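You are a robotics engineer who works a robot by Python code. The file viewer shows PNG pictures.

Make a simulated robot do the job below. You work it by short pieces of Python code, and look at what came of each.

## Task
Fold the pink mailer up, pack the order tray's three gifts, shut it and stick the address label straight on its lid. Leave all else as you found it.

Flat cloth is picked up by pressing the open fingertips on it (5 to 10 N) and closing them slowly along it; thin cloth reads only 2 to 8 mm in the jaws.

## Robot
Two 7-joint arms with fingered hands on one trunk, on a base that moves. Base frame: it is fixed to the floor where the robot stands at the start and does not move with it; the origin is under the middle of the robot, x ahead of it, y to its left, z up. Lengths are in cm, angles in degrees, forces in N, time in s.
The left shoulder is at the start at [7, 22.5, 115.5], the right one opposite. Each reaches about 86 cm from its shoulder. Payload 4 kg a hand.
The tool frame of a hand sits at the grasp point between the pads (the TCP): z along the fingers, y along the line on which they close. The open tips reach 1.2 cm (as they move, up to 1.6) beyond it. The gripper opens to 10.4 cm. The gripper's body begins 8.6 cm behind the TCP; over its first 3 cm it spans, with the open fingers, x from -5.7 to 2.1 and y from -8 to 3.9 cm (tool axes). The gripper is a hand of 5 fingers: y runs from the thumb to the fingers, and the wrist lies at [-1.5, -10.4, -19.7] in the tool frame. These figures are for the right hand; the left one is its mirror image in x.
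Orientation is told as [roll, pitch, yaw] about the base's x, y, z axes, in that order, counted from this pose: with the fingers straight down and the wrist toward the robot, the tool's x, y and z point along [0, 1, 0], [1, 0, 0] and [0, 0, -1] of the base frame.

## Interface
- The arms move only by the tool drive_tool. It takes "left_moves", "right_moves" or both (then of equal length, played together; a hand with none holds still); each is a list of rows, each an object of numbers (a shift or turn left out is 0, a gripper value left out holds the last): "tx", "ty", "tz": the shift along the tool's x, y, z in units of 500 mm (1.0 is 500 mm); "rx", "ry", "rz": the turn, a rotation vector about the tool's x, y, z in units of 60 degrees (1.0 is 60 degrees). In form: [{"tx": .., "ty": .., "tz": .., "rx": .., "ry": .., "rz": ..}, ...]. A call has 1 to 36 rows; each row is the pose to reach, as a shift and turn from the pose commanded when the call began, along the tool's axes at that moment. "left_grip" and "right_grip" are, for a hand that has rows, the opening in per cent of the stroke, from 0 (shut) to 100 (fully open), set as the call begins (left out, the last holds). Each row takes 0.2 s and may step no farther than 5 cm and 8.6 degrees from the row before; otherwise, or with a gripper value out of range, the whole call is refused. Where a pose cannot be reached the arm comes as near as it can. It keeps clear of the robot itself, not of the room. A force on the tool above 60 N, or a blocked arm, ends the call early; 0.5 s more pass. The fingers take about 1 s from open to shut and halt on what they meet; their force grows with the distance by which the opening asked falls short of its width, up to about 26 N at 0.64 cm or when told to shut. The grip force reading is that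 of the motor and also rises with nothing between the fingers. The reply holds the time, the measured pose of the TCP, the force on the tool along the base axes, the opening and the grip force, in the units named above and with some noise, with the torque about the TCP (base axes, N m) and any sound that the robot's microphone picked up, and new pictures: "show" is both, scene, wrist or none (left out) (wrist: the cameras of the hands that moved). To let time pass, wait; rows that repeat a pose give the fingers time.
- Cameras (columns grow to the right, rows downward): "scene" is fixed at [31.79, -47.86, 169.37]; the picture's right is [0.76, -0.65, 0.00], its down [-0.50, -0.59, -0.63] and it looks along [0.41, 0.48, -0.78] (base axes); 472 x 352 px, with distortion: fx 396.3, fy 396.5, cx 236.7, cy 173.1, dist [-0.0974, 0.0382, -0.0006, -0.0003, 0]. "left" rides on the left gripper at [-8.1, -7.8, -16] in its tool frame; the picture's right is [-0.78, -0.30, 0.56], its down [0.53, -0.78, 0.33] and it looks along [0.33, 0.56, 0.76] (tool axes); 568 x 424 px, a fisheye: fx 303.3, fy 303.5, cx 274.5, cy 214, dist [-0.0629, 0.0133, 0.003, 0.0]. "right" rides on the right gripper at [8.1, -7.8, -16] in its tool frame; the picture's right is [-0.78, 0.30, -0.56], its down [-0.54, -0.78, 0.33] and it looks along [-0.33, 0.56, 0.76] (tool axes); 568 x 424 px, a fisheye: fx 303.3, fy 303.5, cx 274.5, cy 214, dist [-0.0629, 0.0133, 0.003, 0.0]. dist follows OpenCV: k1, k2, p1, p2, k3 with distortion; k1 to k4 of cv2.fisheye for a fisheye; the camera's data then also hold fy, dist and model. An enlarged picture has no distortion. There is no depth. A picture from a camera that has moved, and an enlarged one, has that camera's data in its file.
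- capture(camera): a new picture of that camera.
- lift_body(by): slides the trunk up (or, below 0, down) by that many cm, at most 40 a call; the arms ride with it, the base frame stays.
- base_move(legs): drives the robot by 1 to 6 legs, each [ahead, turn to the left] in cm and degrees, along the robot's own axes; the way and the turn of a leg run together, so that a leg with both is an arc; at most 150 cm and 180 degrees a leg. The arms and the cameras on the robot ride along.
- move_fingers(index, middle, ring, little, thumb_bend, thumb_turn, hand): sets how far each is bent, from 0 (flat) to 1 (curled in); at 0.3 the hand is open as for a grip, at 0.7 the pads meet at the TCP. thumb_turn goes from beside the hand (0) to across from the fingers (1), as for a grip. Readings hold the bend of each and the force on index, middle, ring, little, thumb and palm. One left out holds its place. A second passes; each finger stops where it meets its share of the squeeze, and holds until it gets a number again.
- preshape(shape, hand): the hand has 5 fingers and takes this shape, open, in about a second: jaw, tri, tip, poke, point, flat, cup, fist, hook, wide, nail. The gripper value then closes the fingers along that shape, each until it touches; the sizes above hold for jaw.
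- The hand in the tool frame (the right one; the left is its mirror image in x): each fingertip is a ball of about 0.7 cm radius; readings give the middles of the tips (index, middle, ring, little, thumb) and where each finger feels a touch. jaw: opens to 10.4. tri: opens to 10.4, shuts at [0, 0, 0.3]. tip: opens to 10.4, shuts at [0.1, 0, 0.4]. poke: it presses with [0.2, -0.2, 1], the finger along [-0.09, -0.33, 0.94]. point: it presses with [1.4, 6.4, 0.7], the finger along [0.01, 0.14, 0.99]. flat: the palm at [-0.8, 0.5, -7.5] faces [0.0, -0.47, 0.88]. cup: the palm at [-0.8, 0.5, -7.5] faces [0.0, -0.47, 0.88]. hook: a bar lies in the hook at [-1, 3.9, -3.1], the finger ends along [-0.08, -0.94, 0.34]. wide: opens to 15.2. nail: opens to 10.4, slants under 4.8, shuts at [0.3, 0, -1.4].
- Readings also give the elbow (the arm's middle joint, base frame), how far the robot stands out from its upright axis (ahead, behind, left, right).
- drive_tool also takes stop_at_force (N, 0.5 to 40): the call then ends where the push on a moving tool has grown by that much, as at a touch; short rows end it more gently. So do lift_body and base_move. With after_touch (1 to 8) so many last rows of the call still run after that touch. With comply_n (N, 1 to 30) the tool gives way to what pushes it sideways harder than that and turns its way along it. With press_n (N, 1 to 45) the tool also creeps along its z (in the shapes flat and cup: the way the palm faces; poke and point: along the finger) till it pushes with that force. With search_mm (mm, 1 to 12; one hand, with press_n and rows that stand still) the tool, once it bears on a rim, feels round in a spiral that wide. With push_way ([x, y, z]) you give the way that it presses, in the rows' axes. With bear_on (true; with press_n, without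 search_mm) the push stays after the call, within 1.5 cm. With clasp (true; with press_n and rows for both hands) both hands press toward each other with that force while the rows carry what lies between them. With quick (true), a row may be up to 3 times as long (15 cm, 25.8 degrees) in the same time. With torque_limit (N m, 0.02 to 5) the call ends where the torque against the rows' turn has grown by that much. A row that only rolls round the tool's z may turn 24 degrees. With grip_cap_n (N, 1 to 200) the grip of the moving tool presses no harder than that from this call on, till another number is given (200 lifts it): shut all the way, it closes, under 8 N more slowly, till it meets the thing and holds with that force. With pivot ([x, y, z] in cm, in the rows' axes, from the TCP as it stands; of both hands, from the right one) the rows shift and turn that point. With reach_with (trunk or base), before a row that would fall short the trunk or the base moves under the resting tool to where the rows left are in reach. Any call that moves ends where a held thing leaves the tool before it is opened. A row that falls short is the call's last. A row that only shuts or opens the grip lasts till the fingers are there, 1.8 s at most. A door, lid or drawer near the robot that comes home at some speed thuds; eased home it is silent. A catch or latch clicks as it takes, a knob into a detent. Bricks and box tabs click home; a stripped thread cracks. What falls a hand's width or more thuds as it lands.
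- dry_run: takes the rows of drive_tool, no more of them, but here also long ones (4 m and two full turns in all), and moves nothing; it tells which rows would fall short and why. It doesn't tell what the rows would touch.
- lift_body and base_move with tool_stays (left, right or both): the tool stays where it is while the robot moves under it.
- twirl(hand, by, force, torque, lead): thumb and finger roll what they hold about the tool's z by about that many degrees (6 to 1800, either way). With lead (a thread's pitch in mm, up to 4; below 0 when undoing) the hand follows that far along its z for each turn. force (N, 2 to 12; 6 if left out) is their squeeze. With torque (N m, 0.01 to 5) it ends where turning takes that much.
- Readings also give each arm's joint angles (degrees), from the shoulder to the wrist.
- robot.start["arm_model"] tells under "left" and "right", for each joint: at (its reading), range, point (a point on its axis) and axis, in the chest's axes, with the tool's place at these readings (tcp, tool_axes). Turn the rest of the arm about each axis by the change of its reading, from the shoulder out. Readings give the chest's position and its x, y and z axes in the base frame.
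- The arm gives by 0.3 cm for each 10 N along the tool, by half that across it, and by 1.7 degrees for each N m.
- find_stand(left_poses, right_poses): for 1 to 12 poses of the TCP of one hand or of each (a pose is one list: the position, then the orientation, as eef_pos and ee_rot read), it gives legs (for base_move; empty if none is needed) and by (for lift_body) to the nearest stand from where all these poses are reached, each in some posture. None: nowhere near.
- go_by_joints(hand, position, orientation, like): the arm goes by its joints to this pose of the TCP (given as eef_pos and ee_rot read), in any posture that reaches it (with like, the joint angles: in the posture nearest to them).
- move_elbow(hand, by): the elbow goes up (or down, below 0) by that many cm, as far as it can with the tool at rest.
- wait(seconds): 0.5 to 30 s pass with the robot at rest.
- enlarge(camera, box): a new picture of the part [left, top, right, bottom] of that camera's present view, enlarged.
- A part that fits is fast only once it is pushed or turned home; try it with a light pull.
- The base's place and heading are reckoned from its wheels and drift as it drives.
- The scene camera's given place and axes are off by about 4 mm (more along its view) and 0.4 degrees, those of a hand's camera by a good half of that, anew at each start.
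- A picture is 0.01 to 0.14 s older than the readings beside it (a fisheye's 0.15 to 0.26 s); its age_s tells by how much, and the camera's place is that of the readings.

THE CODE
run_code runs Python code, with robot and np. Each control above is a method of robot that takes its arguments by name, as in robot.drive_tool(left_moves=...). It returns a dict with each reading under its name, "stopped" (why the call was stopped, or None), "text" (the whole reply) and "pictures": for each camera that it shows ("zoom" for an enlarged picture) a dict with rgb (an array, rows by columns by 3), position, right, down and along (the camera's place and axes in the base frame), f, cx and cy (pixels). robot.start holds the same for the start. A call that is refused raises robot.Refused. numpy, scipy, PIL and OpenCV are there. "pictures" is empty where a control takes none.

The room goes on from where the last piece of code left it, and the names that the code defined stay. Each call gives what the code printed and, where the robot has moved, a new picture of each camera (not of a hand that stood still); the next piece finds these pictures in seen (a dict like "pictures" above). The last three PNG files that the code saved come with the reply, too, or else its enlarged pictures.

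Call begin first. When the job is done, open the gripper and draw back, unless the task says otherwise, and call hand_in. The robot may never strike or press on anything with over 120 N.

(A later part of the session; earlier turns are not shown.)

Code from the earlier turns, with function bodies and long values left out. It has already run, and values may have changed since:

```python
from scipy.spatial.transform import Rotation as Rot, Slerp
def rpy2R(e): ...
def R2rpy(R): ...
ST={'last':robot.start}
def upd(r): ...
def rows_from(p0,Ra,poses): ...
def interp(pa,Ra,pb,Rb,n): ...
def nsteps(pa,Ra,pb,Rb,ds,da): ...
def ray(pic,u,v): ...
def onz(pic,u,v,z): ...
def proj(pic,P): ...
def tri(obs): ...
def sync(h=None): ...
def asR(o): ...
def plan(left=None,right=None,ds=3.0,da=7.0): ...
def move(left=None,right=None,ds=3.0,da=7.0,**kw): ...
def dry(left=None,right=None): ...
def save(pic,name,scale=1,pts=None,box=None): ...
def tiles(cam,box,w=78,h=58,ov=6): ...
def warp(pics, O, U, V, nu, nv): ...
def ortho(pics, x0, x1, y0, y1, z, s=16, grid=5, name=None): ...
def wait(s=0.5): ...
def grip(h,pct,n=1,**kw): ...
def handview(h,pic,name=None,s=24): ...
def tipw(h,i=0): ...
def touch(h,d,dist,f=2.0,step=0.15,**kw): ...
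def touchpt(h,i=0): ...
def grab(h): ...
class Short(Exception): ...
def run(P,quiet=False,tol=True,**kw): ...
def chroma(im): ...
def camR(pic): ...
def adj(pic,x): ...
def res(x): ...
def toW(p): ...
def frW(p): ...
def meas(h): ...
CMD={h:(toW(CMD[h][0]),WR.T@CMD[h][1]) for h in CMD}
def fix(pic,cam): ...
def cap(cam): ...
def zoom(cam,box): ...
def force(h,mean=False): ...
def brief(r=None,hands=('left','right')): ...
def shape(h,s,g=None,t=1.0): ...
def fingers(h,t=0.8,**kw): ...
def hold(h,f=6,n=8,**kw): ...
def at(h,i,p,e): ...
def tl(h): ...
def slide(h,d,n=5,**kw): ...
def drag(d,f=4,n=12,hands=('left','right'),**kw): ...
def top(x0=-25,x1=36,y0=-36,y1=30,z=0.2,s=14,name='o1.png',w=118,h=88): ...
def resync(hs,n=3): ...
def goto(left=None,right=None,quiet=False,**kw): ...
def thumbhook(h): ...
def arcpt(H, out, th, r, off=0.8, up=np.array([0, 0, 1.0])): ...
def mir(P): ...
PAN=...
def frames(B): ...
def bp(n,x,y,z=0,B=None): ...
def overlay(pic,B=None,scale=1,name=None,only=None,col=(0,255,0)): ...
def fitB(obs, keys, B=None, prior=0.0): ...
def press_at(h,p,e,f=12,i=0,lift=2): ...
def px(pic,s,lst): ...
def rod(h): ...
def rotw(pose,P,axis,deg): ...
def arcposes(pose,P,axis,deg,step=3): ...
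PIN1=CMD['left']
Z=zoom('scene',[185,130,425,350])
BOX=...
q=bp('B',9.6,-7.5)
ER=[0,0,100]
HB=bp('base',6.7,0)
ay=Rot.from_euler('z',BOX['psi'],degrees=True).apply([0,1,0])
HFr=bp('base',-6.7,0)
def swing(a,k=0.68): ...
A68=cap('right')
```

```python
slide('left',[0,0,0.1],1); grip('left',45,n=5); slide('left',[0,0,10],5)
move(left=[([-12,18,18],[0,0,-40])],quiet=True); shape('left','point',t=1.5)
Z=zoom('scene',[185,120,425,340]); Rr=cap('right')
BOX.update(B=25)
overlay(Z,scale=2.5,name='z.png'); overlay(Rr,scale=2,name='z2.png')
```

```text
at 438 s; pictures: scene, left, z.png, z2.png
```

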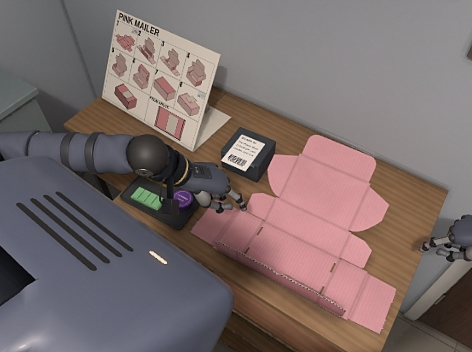

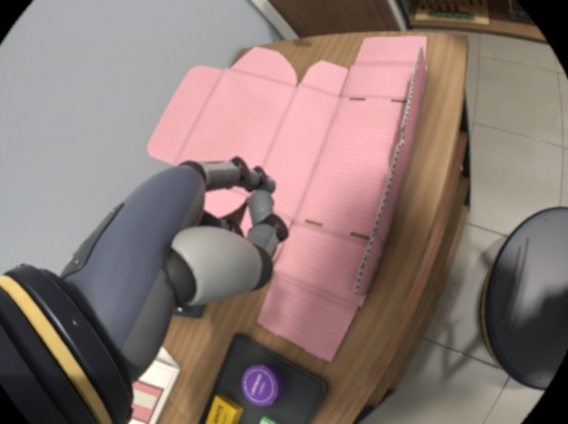

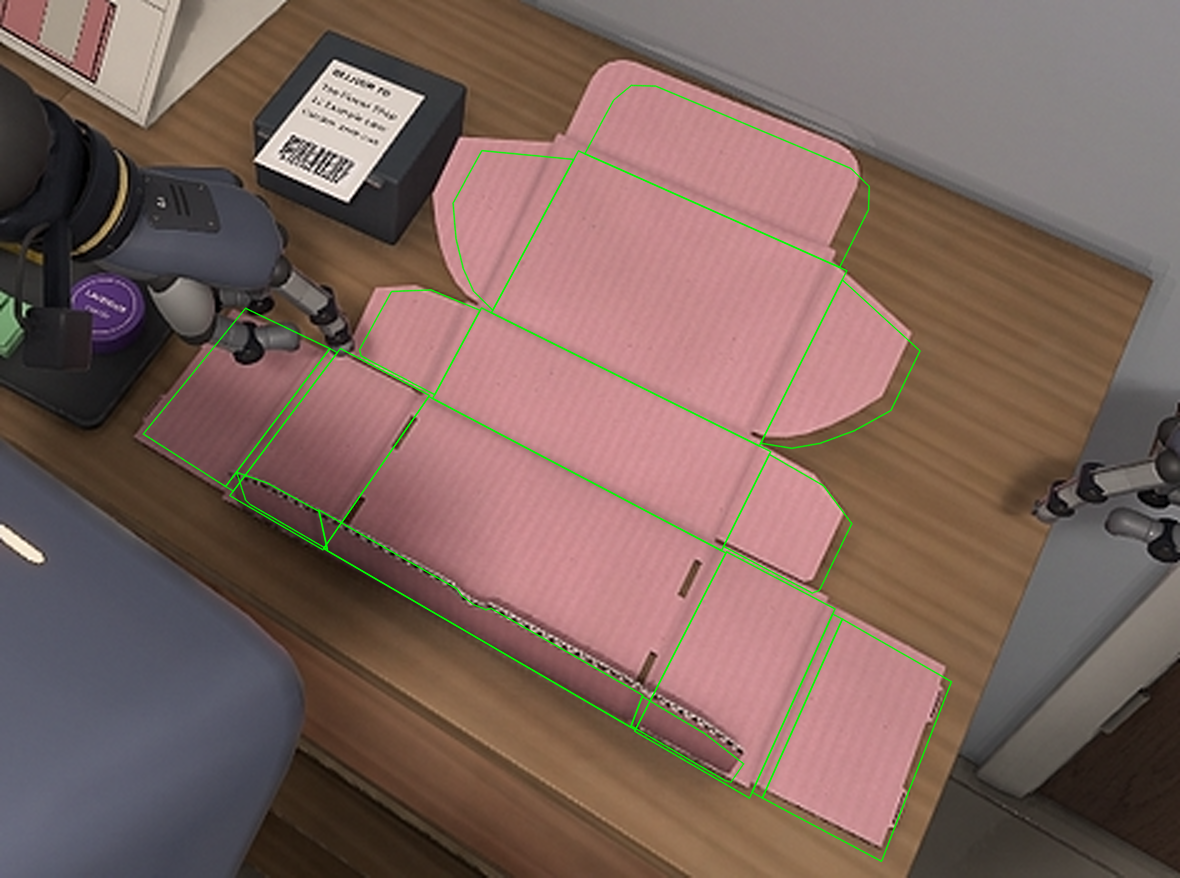

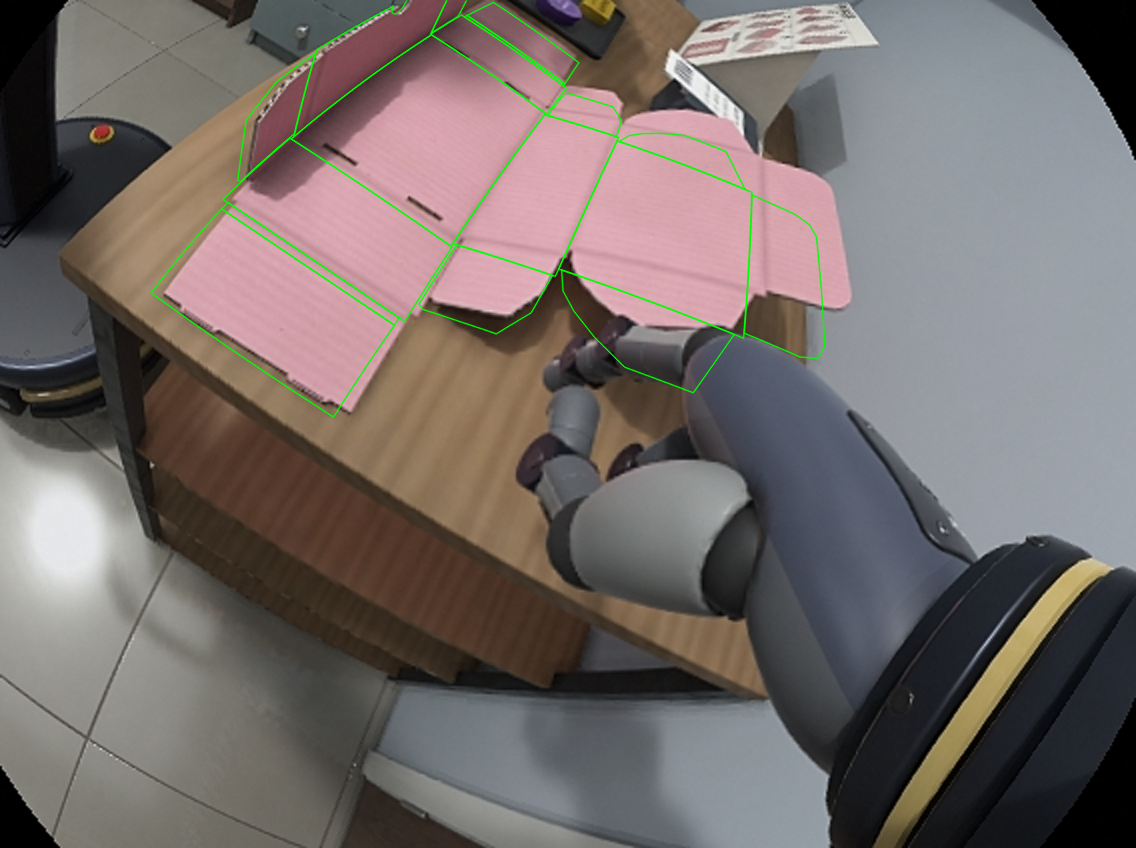

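```python
BOX=fitB(px(Z,2.5,[('Li',(-6.1,25.57),(136,436)),('Ri',(6.1,-25.57),(944,667)),('Ri',(-6.1,-25.57),(881,844)),('DR',(23.93,-15.92),(910,334)),('DL',(23.93,15.92),(461,139)),('FR',(-12,-16.76),(743,753)),('lid',(26.8,-9.77),(835,250)),('lid',(26.8,9.77),(558,135)),('BR',(12,-16.76),(843,513)),('BL',(12,16.76),(376,288))])+px(Rr,2,[('lid',(26.8,-9.77),(753,294)),('Ri',(6.1,-25.57),(351,409))]),['x','y','psi','F','B','lid'])
from matplotlib.path import Path as MPath
def caps_common():
    C=[('wrist',(-1.5,-10.4,-19.7),(-1.5,-10.4,-19.7),4.4),('flange',(-1.5,-9.8,-18.9),(-1.5,-7.7,-16.1),3.9),('cam',(8.1,-7.9,-16.4),(8.1,-7.9,-16.4),2.2),('stalk',(2,-7.8,-16.3),(8,-8,-16.6),1.0)]
    for x in (0.6,-1.7,-4.2): C.append(('palm',(x,-4.5,-12.4),(x,2.4,-8.6),1.65))
    return C
def chain(n,P,r): return [(n+str(i),P[i],P[i+1],r[i] if hasattr(r,'__len__') else r) for i in range(len(P)-1)]
def curled(xs): return sum([chain('curl',[(x,3.3,-7.9),(x,2.7,-3.7),(x,0.1,-3.9),(x,-0.8,-5.8)],0.9) for x in xs],[])
def fingerchain(n,K,T,slant=None):
    K=np.array(K,float);T=np.array(T,float); d=T-K; L=np.linalg.norm(d); u=d/L; w=np.array([0,u[2],-u[1]]); w/=np.linalg.norm(w)
    a,b=4.6,4.05; s=np.clip((a*a-b*b+L*L)/(2*L),0,a); hgt=np.sqrt(max(a*a-s*s,0)); P=K+u*s+w*hgt; D=P+(T-P)*0.58+w*0.35*min(1,hgt)
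    return chain(n,[K,P,D,T],[0.95,0.85,0.7])
KN=[(1.0,3.3,-7.9),(-1.0,3.5,-7.9),(-2.9,3.0,-8.1),(-4.7,2.0,-8.6)]
TH_POINT=chain('thumb',[(0.5,-2.6,-9.2),(1.4,-1.3,-5.2),(1.7,1.3,-2.7),(1.7,3.1,-2.7)],[1.8,0.9,0.75])
TH_HOOK=chain('thumb',[(0.3,-2.8,-9.0),(0.1,-4.7,-6.3),(0.1,-4.9,-2.3),(0.1,-2.9,-1.5)],[1.8,0.95,0.7])
def th_jaw(y): return chain('thumb',[(0.3,-2.4,-9.0),(0.1,-2.6+y*0.28,-5.6),(0.05,-2.0+y*0.58,-1.9),(0,y,0.25)],[1.8,0.95,0.7])
def jawcaps(y,n=4):
    T=[(0.6,y,0.35),(-1.1,y,0.4),(-2.8,y+.05,0),(-4.3,min(y+.3,5.7),-1.5)]
    return sum([fingerchain('f%d_'%i,KN[i],T[i]) for i in range(n)],[])+curled([-1,-2.6,-4][n-1:])+th_jaw(-y)
HAND={'point':fingerchain('idx',KN[0],(1.35,6.2,0))+curled([-1,-2.6,-4])+TH_POINT,
      'rod':fingerchain('idx',KN[0],(1.18,9.84,-2.58))+curled([-1,-2.6,-4])+TH_POINT,
      'hook':curled([0.7,-1,-2.6,-4])+TH_HOOK,
      'poke':fingerchain('idx',KN[0],(0.2,0.03,0.3))+curled([-1,-2.6,-4])+chain('thumb',[(0.5,-2.6,-9.2),(1.2,-4.0,-5.8),(1.0,-1.6,-2.8),(0.65,-0.3,-4.1)],[1.8,0.9,0.75]),
      'jaw':jawcaps(5.9)}
def handpts(h,pose,sh):
    p,R=pose; out=[];rs=[];nm=[]
    for n,a,b,r in caps_common()+(HAND[sh] if isinstance(sh,str) else sh):
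        a=np.array(a,float);b=np.array(b,float); k=max(1,int(np.linalg.norm(b-a)/0.6))
        for t in np.linspace(0,1,k+1): out.append(a+(b-a)*t); rs.append(r); nm.append(n)
    P=np.array(out)
    if h=='left': P[:,0]*=-1
    return P@R.T+p,np.array(rs),nm
def polydist(Q,poly):
    poly=np.array(poly,float); ins=MPath(poly).contains_points(Q[:,:2]); d=np.full(len(Q),1e9)
    for i in range(len(poly)):
        a,b=poly[i],poly[(i+1)%len(poly)]; t=np.clip((Q[:,:2]-a)@(b-a)/((b-a)@(b-a)),0,1); d=np.minimum(d,np.linalg.norm(Q[:,:2]-a-t[:,None]*(b-a),axis=1))
    d[ins]=0; return np.hypot(d,Q[:,2])-0.1
OBST={'printer':([11,20.3,0],[25,33.5,9.5]),'tray':([-14,29.3,0],[3,52,3.5]),'table':([-16.8,-26.4,-4],[40,100,0])}
def clear(h,pose,sh,B=None,thr=1.0,other=None,skip=()):
    P,rs,nm=handpts(h,pose,sh); F=frames(B or BOX); out={}
    def add(k,d):
        for n in set(nm):
            if any(n.startswith(s) for s in skip): continue
            m=min(d[i] for i in range(len(nm)) if nm[i]==n)
            if m<thr: out[f'{n}-{k}']=round(float(m),1)
    for n,(par,hh,a,poly) in PAN.items():
        R,t=F[n]; add(n,polydist((P-t)@R,poly)-rs)
    for n,(lo,hi) in OBST.items(): add(n,np.linalg.norm(np.maximum(np.maximum(np.array(lo)-P,P-np.array(hi)),0),axis=1)-rs)
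    if other:
        P2,r2,n2=handpts(*other); add('other',(np.linalg.norm(P[:,None]-P2[None],axis=2)-r2[None]).min(1)-rs-1.5)
    return out
TIPS={'point':(1.35,6.2,0),'rod':(1.18,9.84,-2.58),'hook':(0.1,-2.9,-1.5),'poke':(0.2,0.03,0.3)}
def atp(h,sh,p,e):
    R=asR(e); t=np.array(TIPS[sh],float)*([-1,1,1] if h=='left' else 1); return (np.array(p,float)-R@t,R)
# plan: right rod under the tuck crease, left finger on the base, later on the left flap
def lidB(a): 
    load=np.clip((a-30)/25,0,1); return dict(BOX,B=a,lid=BOX['lid']*(1-load)+load*(16 if a<90 else 22),T=0)
for a in (30,45,60,75,90,105,122):
    B=lidB(a); q=bp('lid',26.3,-7.0,-0.85,B); pr=atp('right','rod',q,[0,-30,90])
    l1=atp('left','point',bp('base',1.5,3,0.8),[0,0,-80]); l2=atp('left','point',bp('Li',3.5,21,0.8),[0,0,-80])
    print(a,np.round(q,1),clear('right',pr,'rod',B,skip=('idx2',)),'| L1',clear('left',l1,'point',B,skip=('idx2',)),'| L2',clear('left',l2,'point',B,skip=('idx2',)))
dry(right=[atp('right','rod',bp('lid',26.3,-7.0,-0.85,lidB(a)),[0,-30,90]) for a in (30,45,60,75,90,105,122)])
```

```text
{'x': -4.6, 'y': 1.39, 'psi': 2.64, 'F': 82.59, 'B': 24.8, 'lid': 14.28} res [0.15 0.04 0.2  0.06 0.08 0.12 0.19 0.08 0.11 0.24 0.55 0.25]
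Traceback (most recent call last):
  File "code44", line 3, in <module>
    from matplotlib.path import Path as MPath
ModuleNotFoundError: No module named 'matplotlib'
at 438 s; pictures: none, as the robot has not moved
```

```python
ob=px(Z,2.5,[('Li',(-6.1,25.57),(136,436)),('Ri',(6.1,-25.57),(944,667)),('Ri',(-6.1,-25.57),(881,844)),('DR',(23.93,-15.92),(910,334)),('DL',(23.93,15.92),(461,139)),('FR',(-12,-16.76),(743,753)),('lid',(26.8,-9.77),(835,250)),('lid',(26.8,9.77),(558,135)),('BR',(12,-16.76),(843,513)),('BL',(12,16.76),(376,288))])+px(Rr,2,[('lid',(26.8,-9.77),(753,294)),('Ri',(6.1,-25.57),(351,409)),('Ri',(-6.1,-25.57),(164,294)),('FR',(-12,-16.76),(255,121)),('BR',(12,-16.76),(516,316))])
Bt=fitB(ob,['x','y','psi','F','B','lid','ry','z'])
overlay(Rr,Bt,scale=2,name='z2.png')
def inpoly(Q,poly):
    ins=np.zeros(len(Q),bool)
    for i in range(len(poly)):
        a,b=poly[i],poly[(i+1)%len(poly)]
        if a[1]==b[1]: continue
        ins^=((a[1]>Q[:,1])!=(b[1]>Q[:,1]))&(Q[:,0]<(b[0]-a[0])*(Q[:,1]-a[1])/(b[1]-a[1])+a[0])
    return ins
def caps_common():
    C=[('wrist',(-1.5,-10.4,-19.7),(-1.5,-10.4,-19.7),4.4),('flange',(-1.5,-9.8,-18.9),(-1.5,-7.7,-16.1),3.9),('cam',(8.1,-7.9,-16.4),(8.1,-7.9,-16.4),2.2),('stalk',(2,-7.8,-16.3),(8,-8,-16.6),1.0)]
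    for x in (0.6,-1.7,-4.2): C.append(('palm',(x,-4.5,-12.4),(x,2.4,-8.6),1.65))
    return C
def chain(n,P,r): return [(n+str(i),P[i],P[i+1],r[i] if hasattr(r,'__len__') else r) for i in range(len(P)-1)]
def curled(xs): return sum([chain('curl',[(x,3.3,-7.9),(x,2.7,-3.7),(x,0.1,-3.9),(x,-0.8,-5.8)],0.9) for x in xs],[])
def fingerchain(n,K,T):
    K=np.array(K,float);T=np.array(T,float); d=T-K; L=np.linalg.norm(d); u=d/L; w=np.array([0,u[2],-u[1]]); w/=np.linalg.norm(w)
    a,b=4.6,4.05; s=np.clip((a*a-b*b+L*L)/(2*L),0,a); hgt=np.sqrt(max(a*a-s*s,0)); P=K+u*s+w*hgt; D=P+(T-P)*0.58+w*0.35*min(1,hgt)
    return chain(n,[K,P,D,T],[0.95,0.85,0.7])
KN=[(1.0,3.3,-7.9),(-1.0,3.5,-7.9),(-2.9,3.0,-8.1),(-4.7,2.0,-8.6)]
TH_POINT=chain('thumb',[(0.5,-2.6,-9.2),(1.4,-1.3,-5.2),(1.7,1.3,-2.7),(1.7,3.1,-2.7)],[1.8,0.9,0.75])
TH_HOOK=chain('thumb',[(0.3,-2.8,-9.0),(0.1,-4.7,-6.3),(0.1,-4.9,-2.3),(0.1,-2.9,-1.5)],[1.8,0.95,0.7])
def th_jaw(y): return chain('thumb',[(0.3,-2.4,-9.0),(0.1,-2.6+y*0.28,-5.6),(0.05,-2.0+y*0.58,-1.9),(0,y,0.25)],[1.8,0.95,0.7])
def jawcaps(y,n=4):
    T=[(0.6,y,0.35),(-1.1,y,0.4),(-2.8,y+.05,0),(-4.3,min(y+.3,5.7),-1.5)]
    return sum([fingerchain('f%d_'%i,KN[i],T[i]) for i in range(n)],[])+curled([-1,-2.6,-4][n-1:])+th_jaw(-y)
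HAND={'point':fingerchain('idx',KN[0],(1.35,6.2,0))+curled([-1,-2.6,-4])+TH_POINT,
      'rod':fingerchain('idx',KN[0],(1.18,9.84,-2.58))+curled([-1,-2.6,-4])+TH_POINT,
      'hook':curled([0.7,-1,-2.6,-4])+TH_HOOK,
      'poke':fingerchain('idx',KN[0],(0.2,0.03,0.3))+curled([-1,-2.6,-4])+chain('thumb',[(0.5,-2.6,-9.2),(1.2,-4.0,-5.8),(1.0,-1.6,-2.8),(0.65,-0.3,-4.1)],[1.8,0.9,0.75]),
      'jaw':jawcaps(5.9)}
def handpts(h,pose,sh):
    p,R=pose; R=asR(R); out=[];rs=[];nm=[]
    for n,a,b,r in caps_common()+(HAND[sh] if isinstance(sh,str) else sh):
        a=np.array(a,float);b=np.array(b,float); k=max(1,int(np.linalg.norm(b-a)/0.6))
        for t in np.linspace(0,1,k+1): out.append(a+(b-a)*t); rs.append(r); nm.append(n)
    P=np.array(out)
    if h=='left': P[:,0]*=-1
    return P@R.T+p,np.array(rs),np.array(nm)
def polydist(Q,poly):
    poly=np.array(poly,float); ins=inpoly(Q,poly); d=np.full(len(Q),1e9)
    for i in range(len(poly)):
        a,b=poly[i],poly[(i+1)%len(poly)]; t=np.clip((Q[:,:2]-a)@(b-a)/((b-a)@(b-a)),0,1); d=np.minimum(d,np.linalg.norm(Q[:,:2]-a-t[:,None]*(b-a),axis=1))
    d[ins]=0; return np.hypot(d,Q[:,2])-0.1
OBST={'printer':([11,20.3,0],[25,33.5,9.5]),'tray':([-14,29.3,0],[3,52,3.5]),'table':([-16.8,-26.4,-4],[40,100,0])}
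def clear(h,pose,sh,B=None,thr=1.0,other=None,skip=()):
    P,rs,nm=handpts(h,pose,sh); F=frames(B or BOX); out={}
    def add(k,d):
        for n in sorted(set(nm[d<thr])):
            if any(n.startswith(s) for s in skip): continue
            out[f'{n}-{k}']=round(float(d[nm==n].min()),1)
    for n,(par,hh,a,poly) in PAN.items():
        R,t=F[n]; add(n,polydist((P-t)@R,poly)-rs)
    for n,(lo,hi) in OBST.items(): add(n,np.linalg.norm(np.maximum(np.maximum(np.array(lo)-P,P-np.array(hi)),0),axis=1)-rs)
    if other:
        P2,r2,n2=handpts(*other); add('other',(np.linalg.norm(P[:,None]-P2[None],axis=2)-r2[None]).min(1)-rs-1.5)
    return out
TIPS={'point':(1.35,6.2,0),'rod':(1.18,9.84,-2.58),'hook':(0.1,-2.9,-1.5),'poke':(0.2,0.03,0.3)}
def atp(h,sh,p,e):
    R=asR(e); t=np.array(TIPS[sh],float)*([-1,1,1] if h=='left' else 1); return (np.array(p,float)-R@t,R)
def lidB(a): 
    load=np.clip((a-30)/25,0,1); return dict(BOX,B=a,lid=load*(20 if a<90 else 24),T=0)
for a in (30,45,60,75,90,105,122):
    B=lidB(a); q=bp('lid',26.3,-7.0,-0.85,B); pr=atp('right','rod',q,[0,-30,90])
    l1=atp('left','point',bp('base',1.5,3,0.8),[0,0,-80]); l2=atp('left','point',bp('Li',3.5,21,0.8),[0,0,-80])
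    print(a,np.round(q,1),clear('right',pr,'rod',B,skip=('idx2',)),'| L1',clear('left',l1,'point',B,skip=('idx2',)),'| L2',clear('left',l2,'point',B,skip=('idx2',)))
r=dry(right=[atp('right','rod',bp('lid',26.3,-7.0,-0.85,lidB(a)),[0,-30,90]) for a in (30,45,60,75,90,105,122)])
```

```text
{'x': -4.59, 'y': 1.36, 'psi': 2.74, 'F': 81.06, 'B': 38.41, 'lid': -6.16, 'ry': 0.68, 'z': 0.02} res [0.15 0.05 0.1  0.08 0.13 0.07 0.11 0.04 0.09 0.07 0.64 0.3  0.01 0.08 0.52]
30 [19.8 -4.5  9.2] {'idx0-lid': 0.1, 'idx1-lid': -0.9, 'idx0-T': 0.5, 'idx1-T': -0.9, 'idx0-DR': 0.3, 'idx1-DR': -0.0} | L1 {} | L2 {'curl1-tray': 0.4, 'curl2-tray': 0.4, 'thumb0-tray': 0.8, 'thumb1-tray': 0.6}
45 [14.9 -4.7 15.1] {'idx0-lid': 0.2, 'idx1-lid': -0.5, 'idx0-T': 0.4, 'idx1-T': -0.8, 'idx0-DR': 0.7, 'idx1-DR': 0.3, 'thumb0-DR': 1.0} | L1 {} | L2 {'curl1-tray': 0.4, 'curl2-tray': 0.4, 'thumb0-tray': 0.8, 'thumb1-tray': 0.6}
60 [ 9.  -5.  18.4] {'idx0-lid': 0.4, 'idx1-lid': -0.2, 'idx0-T': 0.5, 'idx1-T': -0.4, 'idx0-DR': 1.0, 'idx1-DR': 0.6, 'thumb0-DR': 0.2, 'thumb1-DR': -0.3, 'thumb2-DR': -0.2} | L1 {} | L2 {'curl1-tray': 0.4, 'curl2-tray': 0.4, 'thumb0-tray': 0.8, 'thumb1-tray': 0.6}
75 [ 4.  -5.2 19.5] {'idx0-lid': 0.6, 'idx1-lid': 0.1, 'idx0-T': 0.7, 'idx1-T': -0.0, 'idx1-DR': 0.8, 'thumb0-DR': 0.1, 'thumb1-DR': -0.7, 'thumb2-DR': -0.6} | L1 {'curl0-B': 0.5, 'curl1-B': 0.5, 'curl2-B': 0.9, 'curl0-lid': 0.9, 'palm-lid': 0.0, 'palm-DL': 0.2} | L2 {'curl1-tray': 0.4, 'curl2-tray': 0.4, 'thumb0-tray': 0.8, 'thumb1-tray': 0.6}
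90 [-1.9 -5.5 19. ] {'idx0-lid': 0.9, 'idx1-lid': 0.3, 'idx0-T': 1.0, 'idx1-T': 0.3, 'curl0-DR': 0.5, 'curl1-DR': -0.0, 'curl2-DR': -0.0, 'idx1-DR': 1.0, 'thumb0-DR': 0.4, 'thumb1-DR': 0.4, 'thumb2-DR': 0.4} | L1 {'curl0-B': -0.7, 'curl1-B': -0.7, 'curl2-B': -0.3, 'palm-B': 0.6, 'curl1-BL': 0.1, 'curl2-BL': -0.2, 'curl0-lid': -0.9, 'curl2-lid': 0.3, 'palm-lid': -1.0, 'curl2-DL': 0.1, 'flange-DL': -2.7, 'palm-DL': -1.0} | L2 {'curl1-tray': 0.4, 'curl2-tray': 0.4, 'thumb0-tray': 0.8, 'thumb1-tray': 0.6}
105 [-6.6 -5.7 17.2] {'idx1-lid': 0.5, 'idx1-T': 0.5, 'curl0-DR': -0.3, 'curl1-DR': -0.9, 'curl2-DR': -0.7, 'thumb0-DR': 0.8, 'thumb2-DR': 1.0} | L1 {'curl0-B': -1.0, 'curl1-B': -0.5, 'curl2-B': -0.6, 'palm-B': 0.9, 'curl1-BL': -0.0, 'curl2-BL': -0.6, 'curl0-lid': -0.9, 'curl2-lid': -0.2, 'idx0-lid': 0.4, 'palm-lid': -1.6, 'thumb0-lid': 0.3, 'curl2-DL': -0.4, 'flange-DL': 0.7, 'palm-DL': -1.7, 'thumb0-DL': -1.0} | L2 {'curl1-tray': 0.4, 'curl2-tray': 0.4, 'thumb0-tray': 0.8, 'thumb1-tray': 0.6}
122 [-11.2  -5.9  13.8] {'idx1-lid': 0.7, 'idx1-T': 0.7, 'curl0-DR': -0.8, 'curl1-DR': -0.9, 'curl2-DR': -0.5} | L1 {'curl0-B': -0.9, 'curl1-B': -0.6, 'curl2-B': -1.0, 'idx0-B': 0.3, 'idx1-B': 0.8, 'thumb0-B': 0.5, 'curl1-BL': 0.2, 'curl2-BL': -0.4, 'thumb0-BL': 0.7, 'curl0-lid': -0.4, 'curl1-lid': 0.3, 'curl2-lid': -0.8, 'idx0-lid': -1.0, 'idx1-lid': 0.8, 'palm-lid': 0.4, 'thumb0-lid': -0.8, 'thumb1-lid': 0.5, 'curl1-DL': 0.5, 'curl2-DL': -0.7, 'thumb0-DL': -1.7, 'thumb1-DL': 0.4} | L2 {'curl1-tray': 0.4, 'curl2-tray': 0.4, 'thumb0-tray': 0.8, 'thumb1-tray': 0.6}
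right hand would fall short: row 1, 2, 3 (row 1: joint 4 at its end (1 is at the shoulder); short by 19.0 cm and 24.0 degrees; another posture of the arm reaches the last pose; with reach_with the robot looks for a place from which the rows are in reach)
right fingertips at the last pose, as now bent (base frame): [[65.4, -32.8, 89.8], [70.0, -40.6, 91.3], [71.7, -40.6, 91.6], [72.9, -40.6, 92.0], [66.2, -36.8, 90.6]]
at 438 s; pictures: scene, z2.png
```

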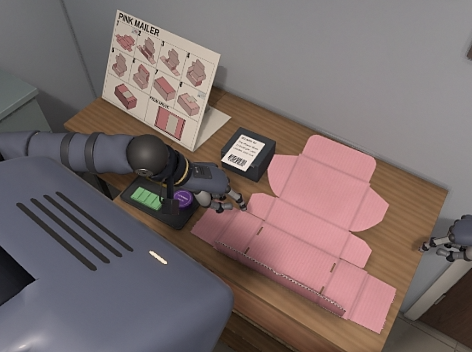

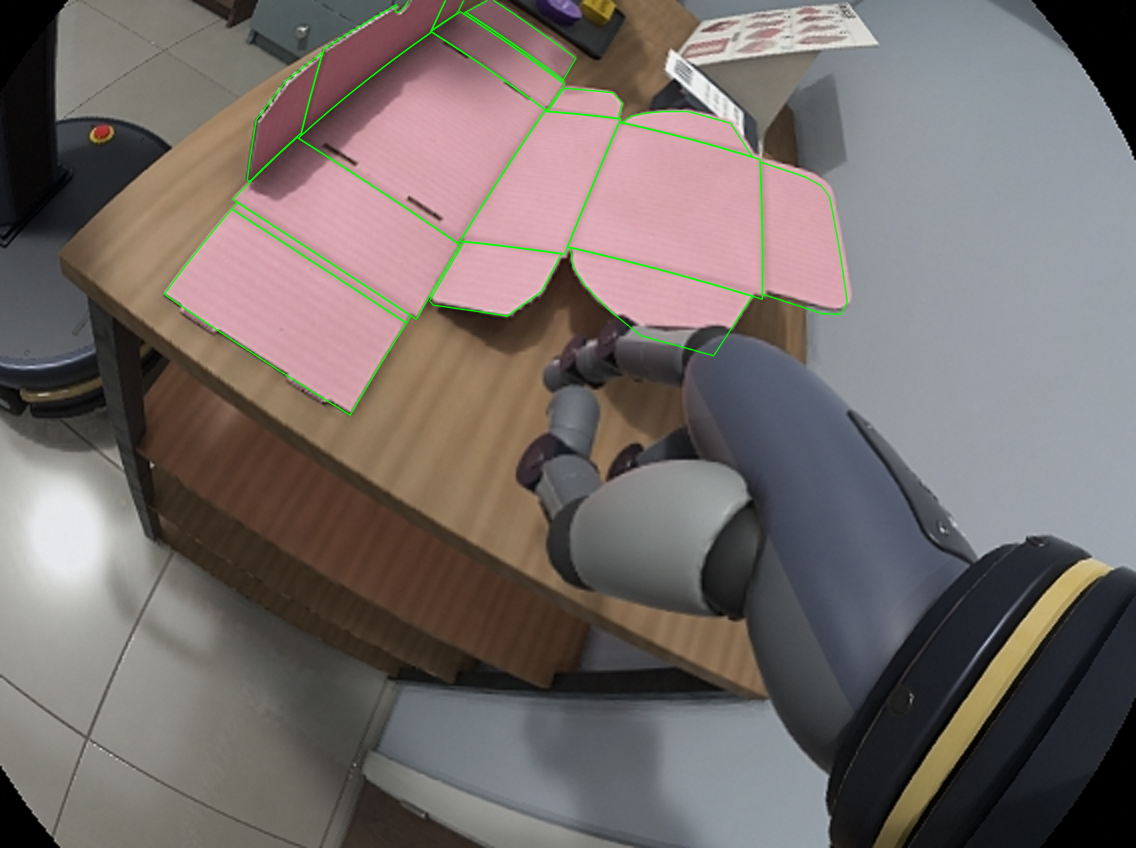

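```python
BOX=dict(Bt,ry=0,z=0)
def loadB(a,r0=40):
    # quasi-static estimate of the chain under a pull at the tuck edge
    M=min(0.75*max(a-r0,0)+0.0,24.); lid=-6;T=-1
    for it in range(30):
        B=dict(BOX,B=a,lid=lid,T=T); e=bp('T',33.35,0,0,B); hb=bp('base',6.7,0,0,B); hl=bp('B',13.8,0,0,B); ht=bp('lid',26.8,0,0,B)
        ang=np.radians(max(0,a+lid+T-90)*0.7); f=np.array([-np.cos(ang),0,-np.sin(ang)])
        arm=lambda h: -np.cross(e-h,f)[1]
        g=np.cos(np.radians(a+lid)); F=(M+(5*g if a>r0+3 else 5*g*(a-r0)/3))/arm(hb)
        lid=0.5*lid+0.5*((F*arm(hl)-3*g)/0.75-(3 if a<=r0 else 0)); T=0.5*T+0.5*F*arm(ht)/0.7
    return dict(BOX,B=a,lid=lid,T=T),F
l2=atp('left','point',bp('L',1.5,17.3,0.8),[0,0,-85])
PL=[]
for a in (40,45,50,60,70,80,90,100,110,122):
    B,F=loadB(a); e=bp('T',33.35,1,0,B); tot=a+B['lid']+B['T']
    q=e+np.array([0.8,0,-1.2]) if tot<90 else bp('T',32.0,1,-0.85,B)
    pr=atp('right','point',q,[0,0,20]); PL.append(pr)
    print(a,round(B['lid']),round(B['T']),round(F,1),np.round(q,1),clear('right',pr,'point',B,skip=('idx2',),other=('left',l2,'point')),'| L2',clear('left',l2,'point',B,skip=('idx2',)))
r=dry(right=PL,left=[l2]*len(PL))
```

```text
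40 -6 0 0.0 [24.5  3.7 14.3] {'idx1-T': 0.2} | L2 {}
45 4 3 0.3 [20.4  3.5 19. ] {'idx1-T': 0.2} | L2 {}
50 8 4 0.5 [17.4  3.4 21.2] {'idx1-T': 0.2} | L2 {}
60 15 6 0.6 [10.7  3.1 24.1] {'idx1-T': 0.2} | L2 {}
70 23 8 0.9 [ 3.8  2.8 25. ] {'idx1-T': 0.4} | L2 {}
80 24 8 0.9 [-1.   2.5 24.9] {'idx1-T': 0.7} | L2 {}
90 24 8 0.8 [-5.1  2.3 24. ] {'idx1-T': 1.0} | L2 {}
100 23 7 0.8 [-9.   2.2 22.5] {} | L2 {}
110 23 7 0.8 [-12.7   2.   20.3] {} | L2 {}
122 23 7 0.8 [-16.5   1.8  16.9] {} | L2 {}
right hand would fall short: row 10 (row 10: joint 4 at its end (1 is at the shoulder); short by 2.7 cm and 0.0 degrees; the last pose is in reach with the trunk moved by 5.0 cm; with reach_with the robot looks for a place from which the rows are in reach)
left fingertips at the last pose, as now bent (base frame): [[65.5, -5.2, 80.9], [65.2, 2.2, 86.6], [66.5, 2.9, 87.2], [67.6, 3.4, 87.6], [63.9, -2.4, 83.5]]
right fingertips at the last pose, as now bent (base frame): [[57.9, -25.0, 96.9], [53.6, -30.9, 102.6], [54.4, -32.3, 103.1], [55.0, -33.3, 103.6], [55.2, -26.5, 99.6]]
at 438 s; pictures: scene
```

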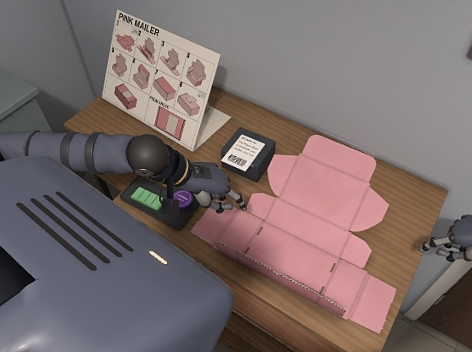

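```python
def hold_at(h,q,e,f=15,via=None,zc=1.6):
    w=(via or [])+[at(h,0,[q[0],q[1],5],e),at(h,0,[q[0],q[1],zc],e)]
    goto(**{h:w},quiet=True)
    touch(h,[0,0,-1],zc-0.3,f=1.5,step=0.1,quiet=True); hold(h,f,quiet=True,push_way=list(map(float,CMD[h][1].T@np.array([0,0,-1.])))); print(tl(h))
def unhold(h,d=(0,0,3)):
    sync(h); p,R=CMD[h]; d=np.array(d,float)
    a={h+'_moves':rows_from(p,R,[(p+d*k/4,R) for k in range(1,5)])}; upd(robot.drive_tool(**a)); resync([h],2)
q=bp('L',1.5,17.2); hold_at('left',q,[0,0,-85],18,via=[at('left',0,[q[0],q[1],14],[0,0,-85])])
def pullpose(a):
    B,F=loadB(a); e=bp('T',33.35,1,0,B); tot=a+B['lid']+B['T']
    q=e+np.array([0.8,0,-1.2]) if tot<90 else bp('T',32.0,1,-0.85,B)
    return atp('right','point',q,[0,float(np.interp(a,[40,80,122],[0,0,18])),20])
p0=pullpose(40)
goto(right=[at('right',0,[8,-22,24],[0,0,60]),(p0[0]+[1.2,0,8],p0[1]),(p0[0]+[1.2,0,0],p0[1])])
for a in (42,46,52,60):
    move(right=[pullpose(a)],ds=0.7,quiet=True); wait(.5); print(a,tipw('right'),tl('right'))
Lc=cap('left'); overlay(Lc,loadB(60)[0],scale=2,name='z.png')
```

```text
>> stopped in row 12 (left hand): the force on the tool changed by as much as was asked; the commanded pose now lies on the row's line, as far along as the tool got
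left: F [-1.4  4.4 13.8] ff [17.9, 0.0, 0.0, 0.0, 0.0, 0.1] touch [[-4.21, 18.22, 0.35], None, None, None, None]
t=455.7
 right: pos [20.52  0.2  14.3 ] rpy [ 0.   0.1 19.7] F [-0.3 -0.2  0.4] w 9.63 ff [0.0, 0.0, 0.0, 0.1, 0.1, 0.1] idx [25.9   3.51 14.26] thumb [22.86  2.84 16.98] q [76.0, 6.7, -76.9, 41.6, 59.2, -52.3, 22.2]
42 [22.51  3.63 17.18] right: F [-0.1 -0.6 -0.3] ff [0.0, 0.1, 0.0, 0.0, 0.1, 0.0] touch [None, None, None, None, None]
46 [19.89  3.42 19.36] right: F [-0.  -0.2 -0.3] ff [0.0, 0.1, 0.0, 0.0, 0.0, 0.0] touch [None, None, None, None, None]
52 [16.36  3.43 21.88] right: F [-0.1  0.1 -0.3] ff [0.0, 0.0, 0.0, 0.0, 0.0, 0.0] touch [None, None, None, None, None]
60 [10.87  2.82 24.06] right: F [-0.1  0.3  0.2] ff [0.1, 0.0, 0.0, 0.0, 0.0, 0.0] touch [None, None, None, None, None]
at 465 s; pictures: scene, right, left, z.png
```

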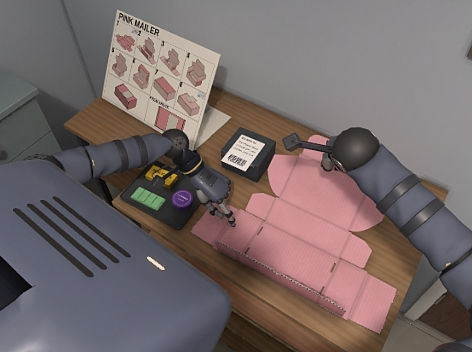

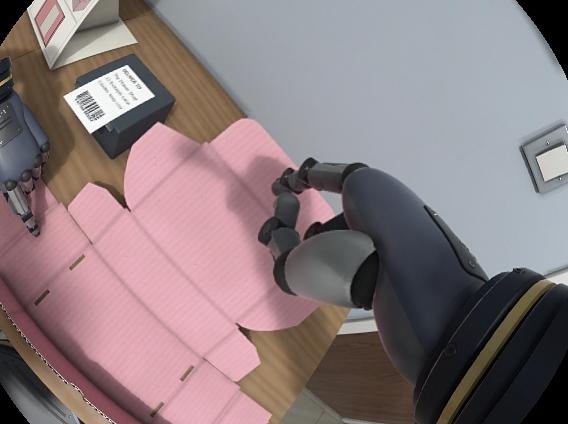

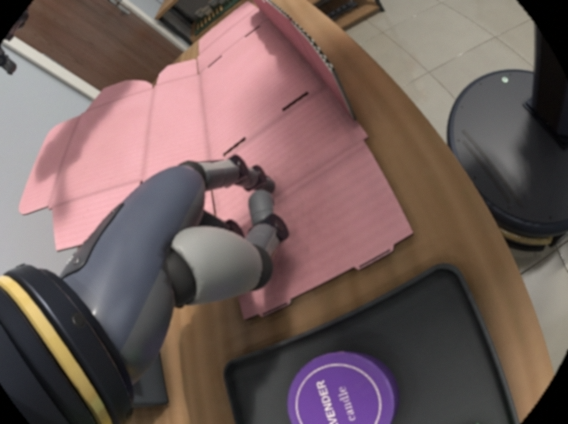

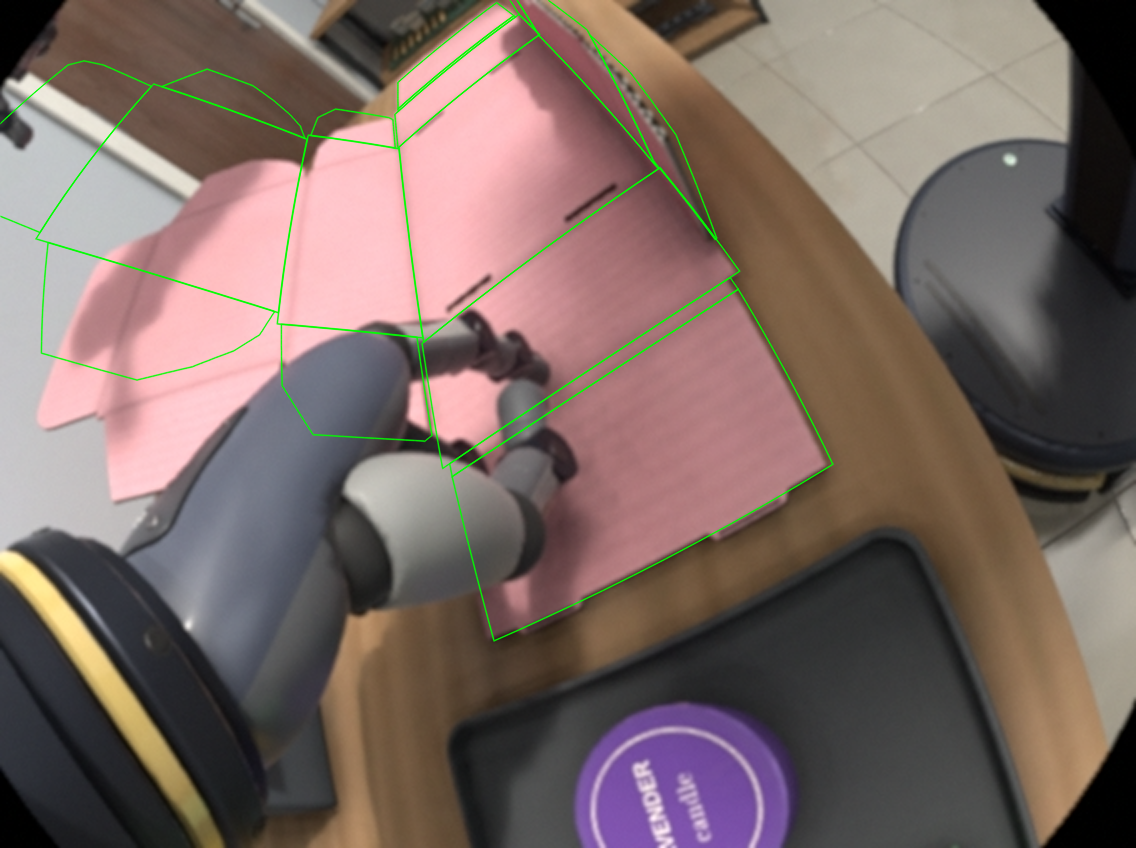

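```python
Rr=cap('right'); Z=zoom('scene',[185,120,425,340])
B2=fitB(px(Lc,2,[('lid',(26.8,9.77),(101,418)),('DL',(23.93,15.92),(112,501)),('Li',(-6.1,25.57),(826,466)),('T',(31.2,9.27),(57,426))])+px(Rr,1,[('DL',(23.93,15.92),(159,122.5)),('lid',(26.8,9.77),(208,142)),('BL',(12,16.76),(84,185)),('BR',(12,-16.76),(259,367))])+ob[:10],['x','y','psi','F','B','lid','T'])
overlay(Rr,B2,scale=2,name='z.png'); overlay(Lc,B2,scale=2,name='z2.png'); print(bp('T',33.35,1,0,B2))
```

```text
{'x': -4.52, 'y': 1.25, 'psi': 2.52, 'F': 82.28, 'B': 45.4, 'lid': -18.52, 'T': 4.96} res [0.13 0.14 0.05 0.27 0.28 0.41 0.61 0.31 0.04 0.13 0.19 0.18 0.05 0.01 0.35 0.22 0.14 0.11]
[24.25  3.52 14.49]
at 465 s; pictures: z.png, z2.png
```

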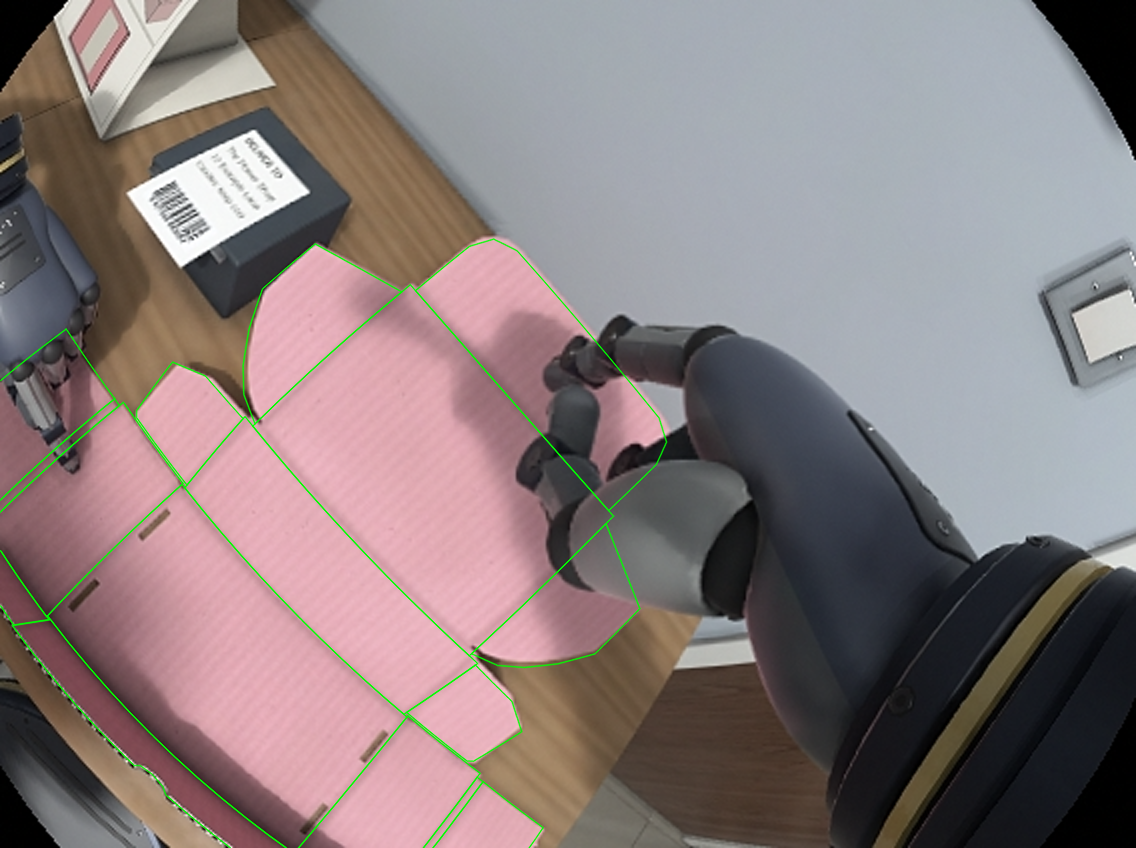

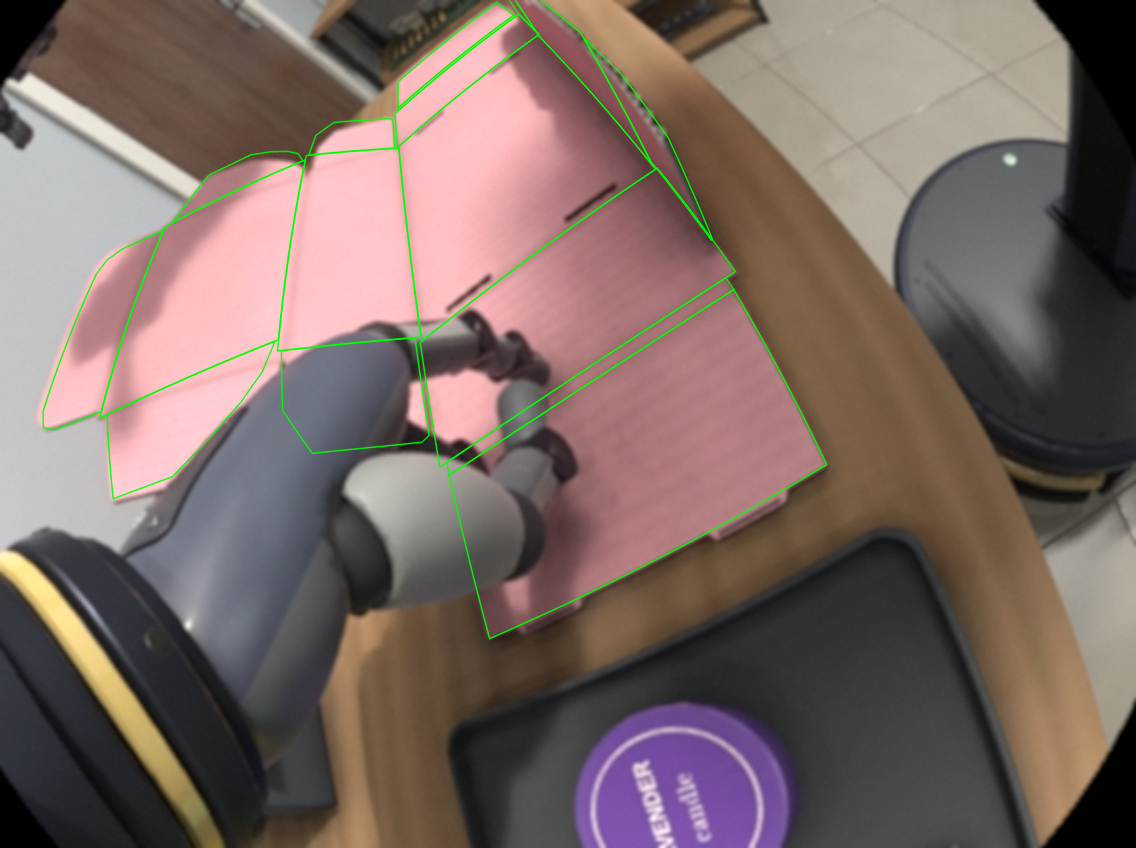

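```python
BOX=dict(B2,B=40,lid=-8,T=0)
hb=bp('base',6.7,1)
def edgepose(phi,Rr_=26.35,ov=1.7,pitch=3):
    e=hb+np.array([Rr_*np.cos(np.radians(phi)),Rr_*np.cos(np.radians(phi))*0.044,Rr_*np.sin(np.radians(phi))])
    return atp('right','point',e+[0.85,0,-ov],[0,pitch,20])
p0=edgepose(33)
goto(right=[(p0[0]+[0.7,0,8],p0[1]),(p0[0]+[0.7,0,0],p0[1])],quiet=True)
for ph,rr in ((33,26.3),(35,26.2),(38,26.2),(43,26.3),(50,26.3),(58,26.3),(66,26.2)):
    move(right=[edgepose(ph,rr)],ds=0.5,quiet=True); wait(.5); print(ph,tipw('right'),tl('right'))
    if ph==38 and ST['last']['right_finger forces'][0]<0.2: break
```

```text
33 [25.1  3.7 12.5] right: F [ 0.4 -0.1 -0.2] ff [0.6, 0.0, 0.0, 0.0, 0.0, 0.0] touch [[24.12, 3.58, 14.83], None, None, None, None]
35 [24.62  3.53 13.27] right: F [1.  0.4 0.7] ff [1.4, 0.0, 0.0, 0.0, 0.0, 0.0] touch [[23.58, 3.26, 15.61], None, None, None, None]
38 [23.94  3.45 14.39] right: F [ 0.7 -0.1  0.5] ff [0.5, 0.1, 0.0, 0.0, 0.0, 0.1] touch [[22.83, 3.24, 16.65], None, None, None, None]
43 [22.47  3.27 16.3 ] right: F [0.7 0.3 0.2] ff [0.5, 0.0, 0.1, 0.0, 0.0, 0.1] touch [[21.51, 3.09, 18.27], None, None, None, None]
50 [20.13  3.25 18.44] right: F [0.5 0.3 0.1] ff [0.5, 0.0, 0.1, 0.1, 0.0, 0.0] touch [[19.23, 3.2, 20.38], None, None, None, None]
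58 [17.11  3.09 20.61] right: F [1.3 0.6 0.5] ff [1.1, 0.0, 0.1, 0.0, 0.0, 0.0] touch [[16.07, 2.92, 22.6], None, None, None, None]
66 [13.86  3.07 22.25] right: F [1.4 0.4 1.3] ff [1.4, 0.0, 0.1, 0.0, 0.0, 0.0] touch [[12.88, 2.78, 24.29], None, None, None, None]
at 483 s; pictures: scene, right
```

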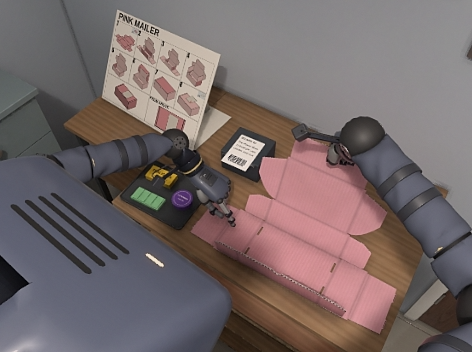

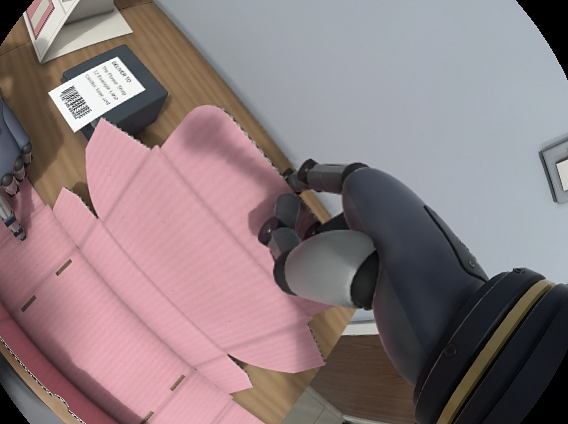

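```python
def edgepose2(phi,Rt=24.5,pitch=5):
    t=np.radians(phi); q=hb+np.array([Rt*np.cos(t)+0.9*np.sin(t),Rt*np.cos(t)*0.044,Rt*np.sin(t)-0.9*np.cos(t)])
    return atp('right','point',q,[0,pitch,20])
move(right=[edgepose(74,26.3,1.6),edgepose(82,26.3,1.6)],ds=0.6,quiet=True); wait(.5); print(tipw('right'),tl('right'))
for ph in (90,100,110,120,130):
    move(right=[edgepose2(ph-5,24.5,5+(ph-95)*0.25),edgepose2(ph,24.5,5+(ph-90)*0.25)],ds=0.6,quiet=True); wait(.5); print(ph,tipw('right'),tl('right'))
print(tl('left'))
Lc=cap('left'); overlay(Lc,dict(BOX,B=110,lid=22,T=8),scale=2,name='z.png')
```

```text
[ 7.09  2.63 24.51] right: F [ 0.6 -0.4 -0. ] ff [0.6, 0.0, 0.0, 0.1, 0.1, 0.0] touch [[6.13, 2.51, 26.42], None, None, None, None]
90 [ 3.14  2.6  24.56] right: F [0.8 0.1 0.2] ff [0.7, 0.1, 0.0, 0.0, 0.0, 0.0] touch [[2.25, 2.53, 26.57], None, None, None, None]
100 [-1.    2.29 24.52] right: F [ 1.   0.6 -0.2] ff [0.6, 0.0, 0.0, 0.1, 0.1, 0.1] touch [[-1.41, 2.3, 24.4], None, None, None, None]
110 [-5.06  2.25 23.42] right: F [0.4 0.5 0.9] ff [0.4, 0.0, 0.1, 0.0, 0.0, 0.0] touch [[-5.77, 2.11, 23.17], None, None, None, None]
120 [-9.16  1.9  21.73] right: F [ 0.6 -0.4  0.2] ff [0.7, 0.0, 0.0, 0.0, 0.0, 0.0] touch [[-9.8, 1.77, 21.44], None, None, None, None]
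130 [-12.76   1.79  19.55] right: F [ 0.2 -0.  -0.1] ff [0.5, 0.1, 0.0, 0.0, 0.0, 0.0] touch [[-13.27, 1.77, 19.16], None, None, None, None]
left: F [-1.8  0.9 17.9] ff [18.0, 0.0, 0.0, 0.0, 0.0, 0.0] touch [[-4.24, 18.07, 0.16], None, None, None, None]
at 500 s; pictures: scene, right, z.png
```

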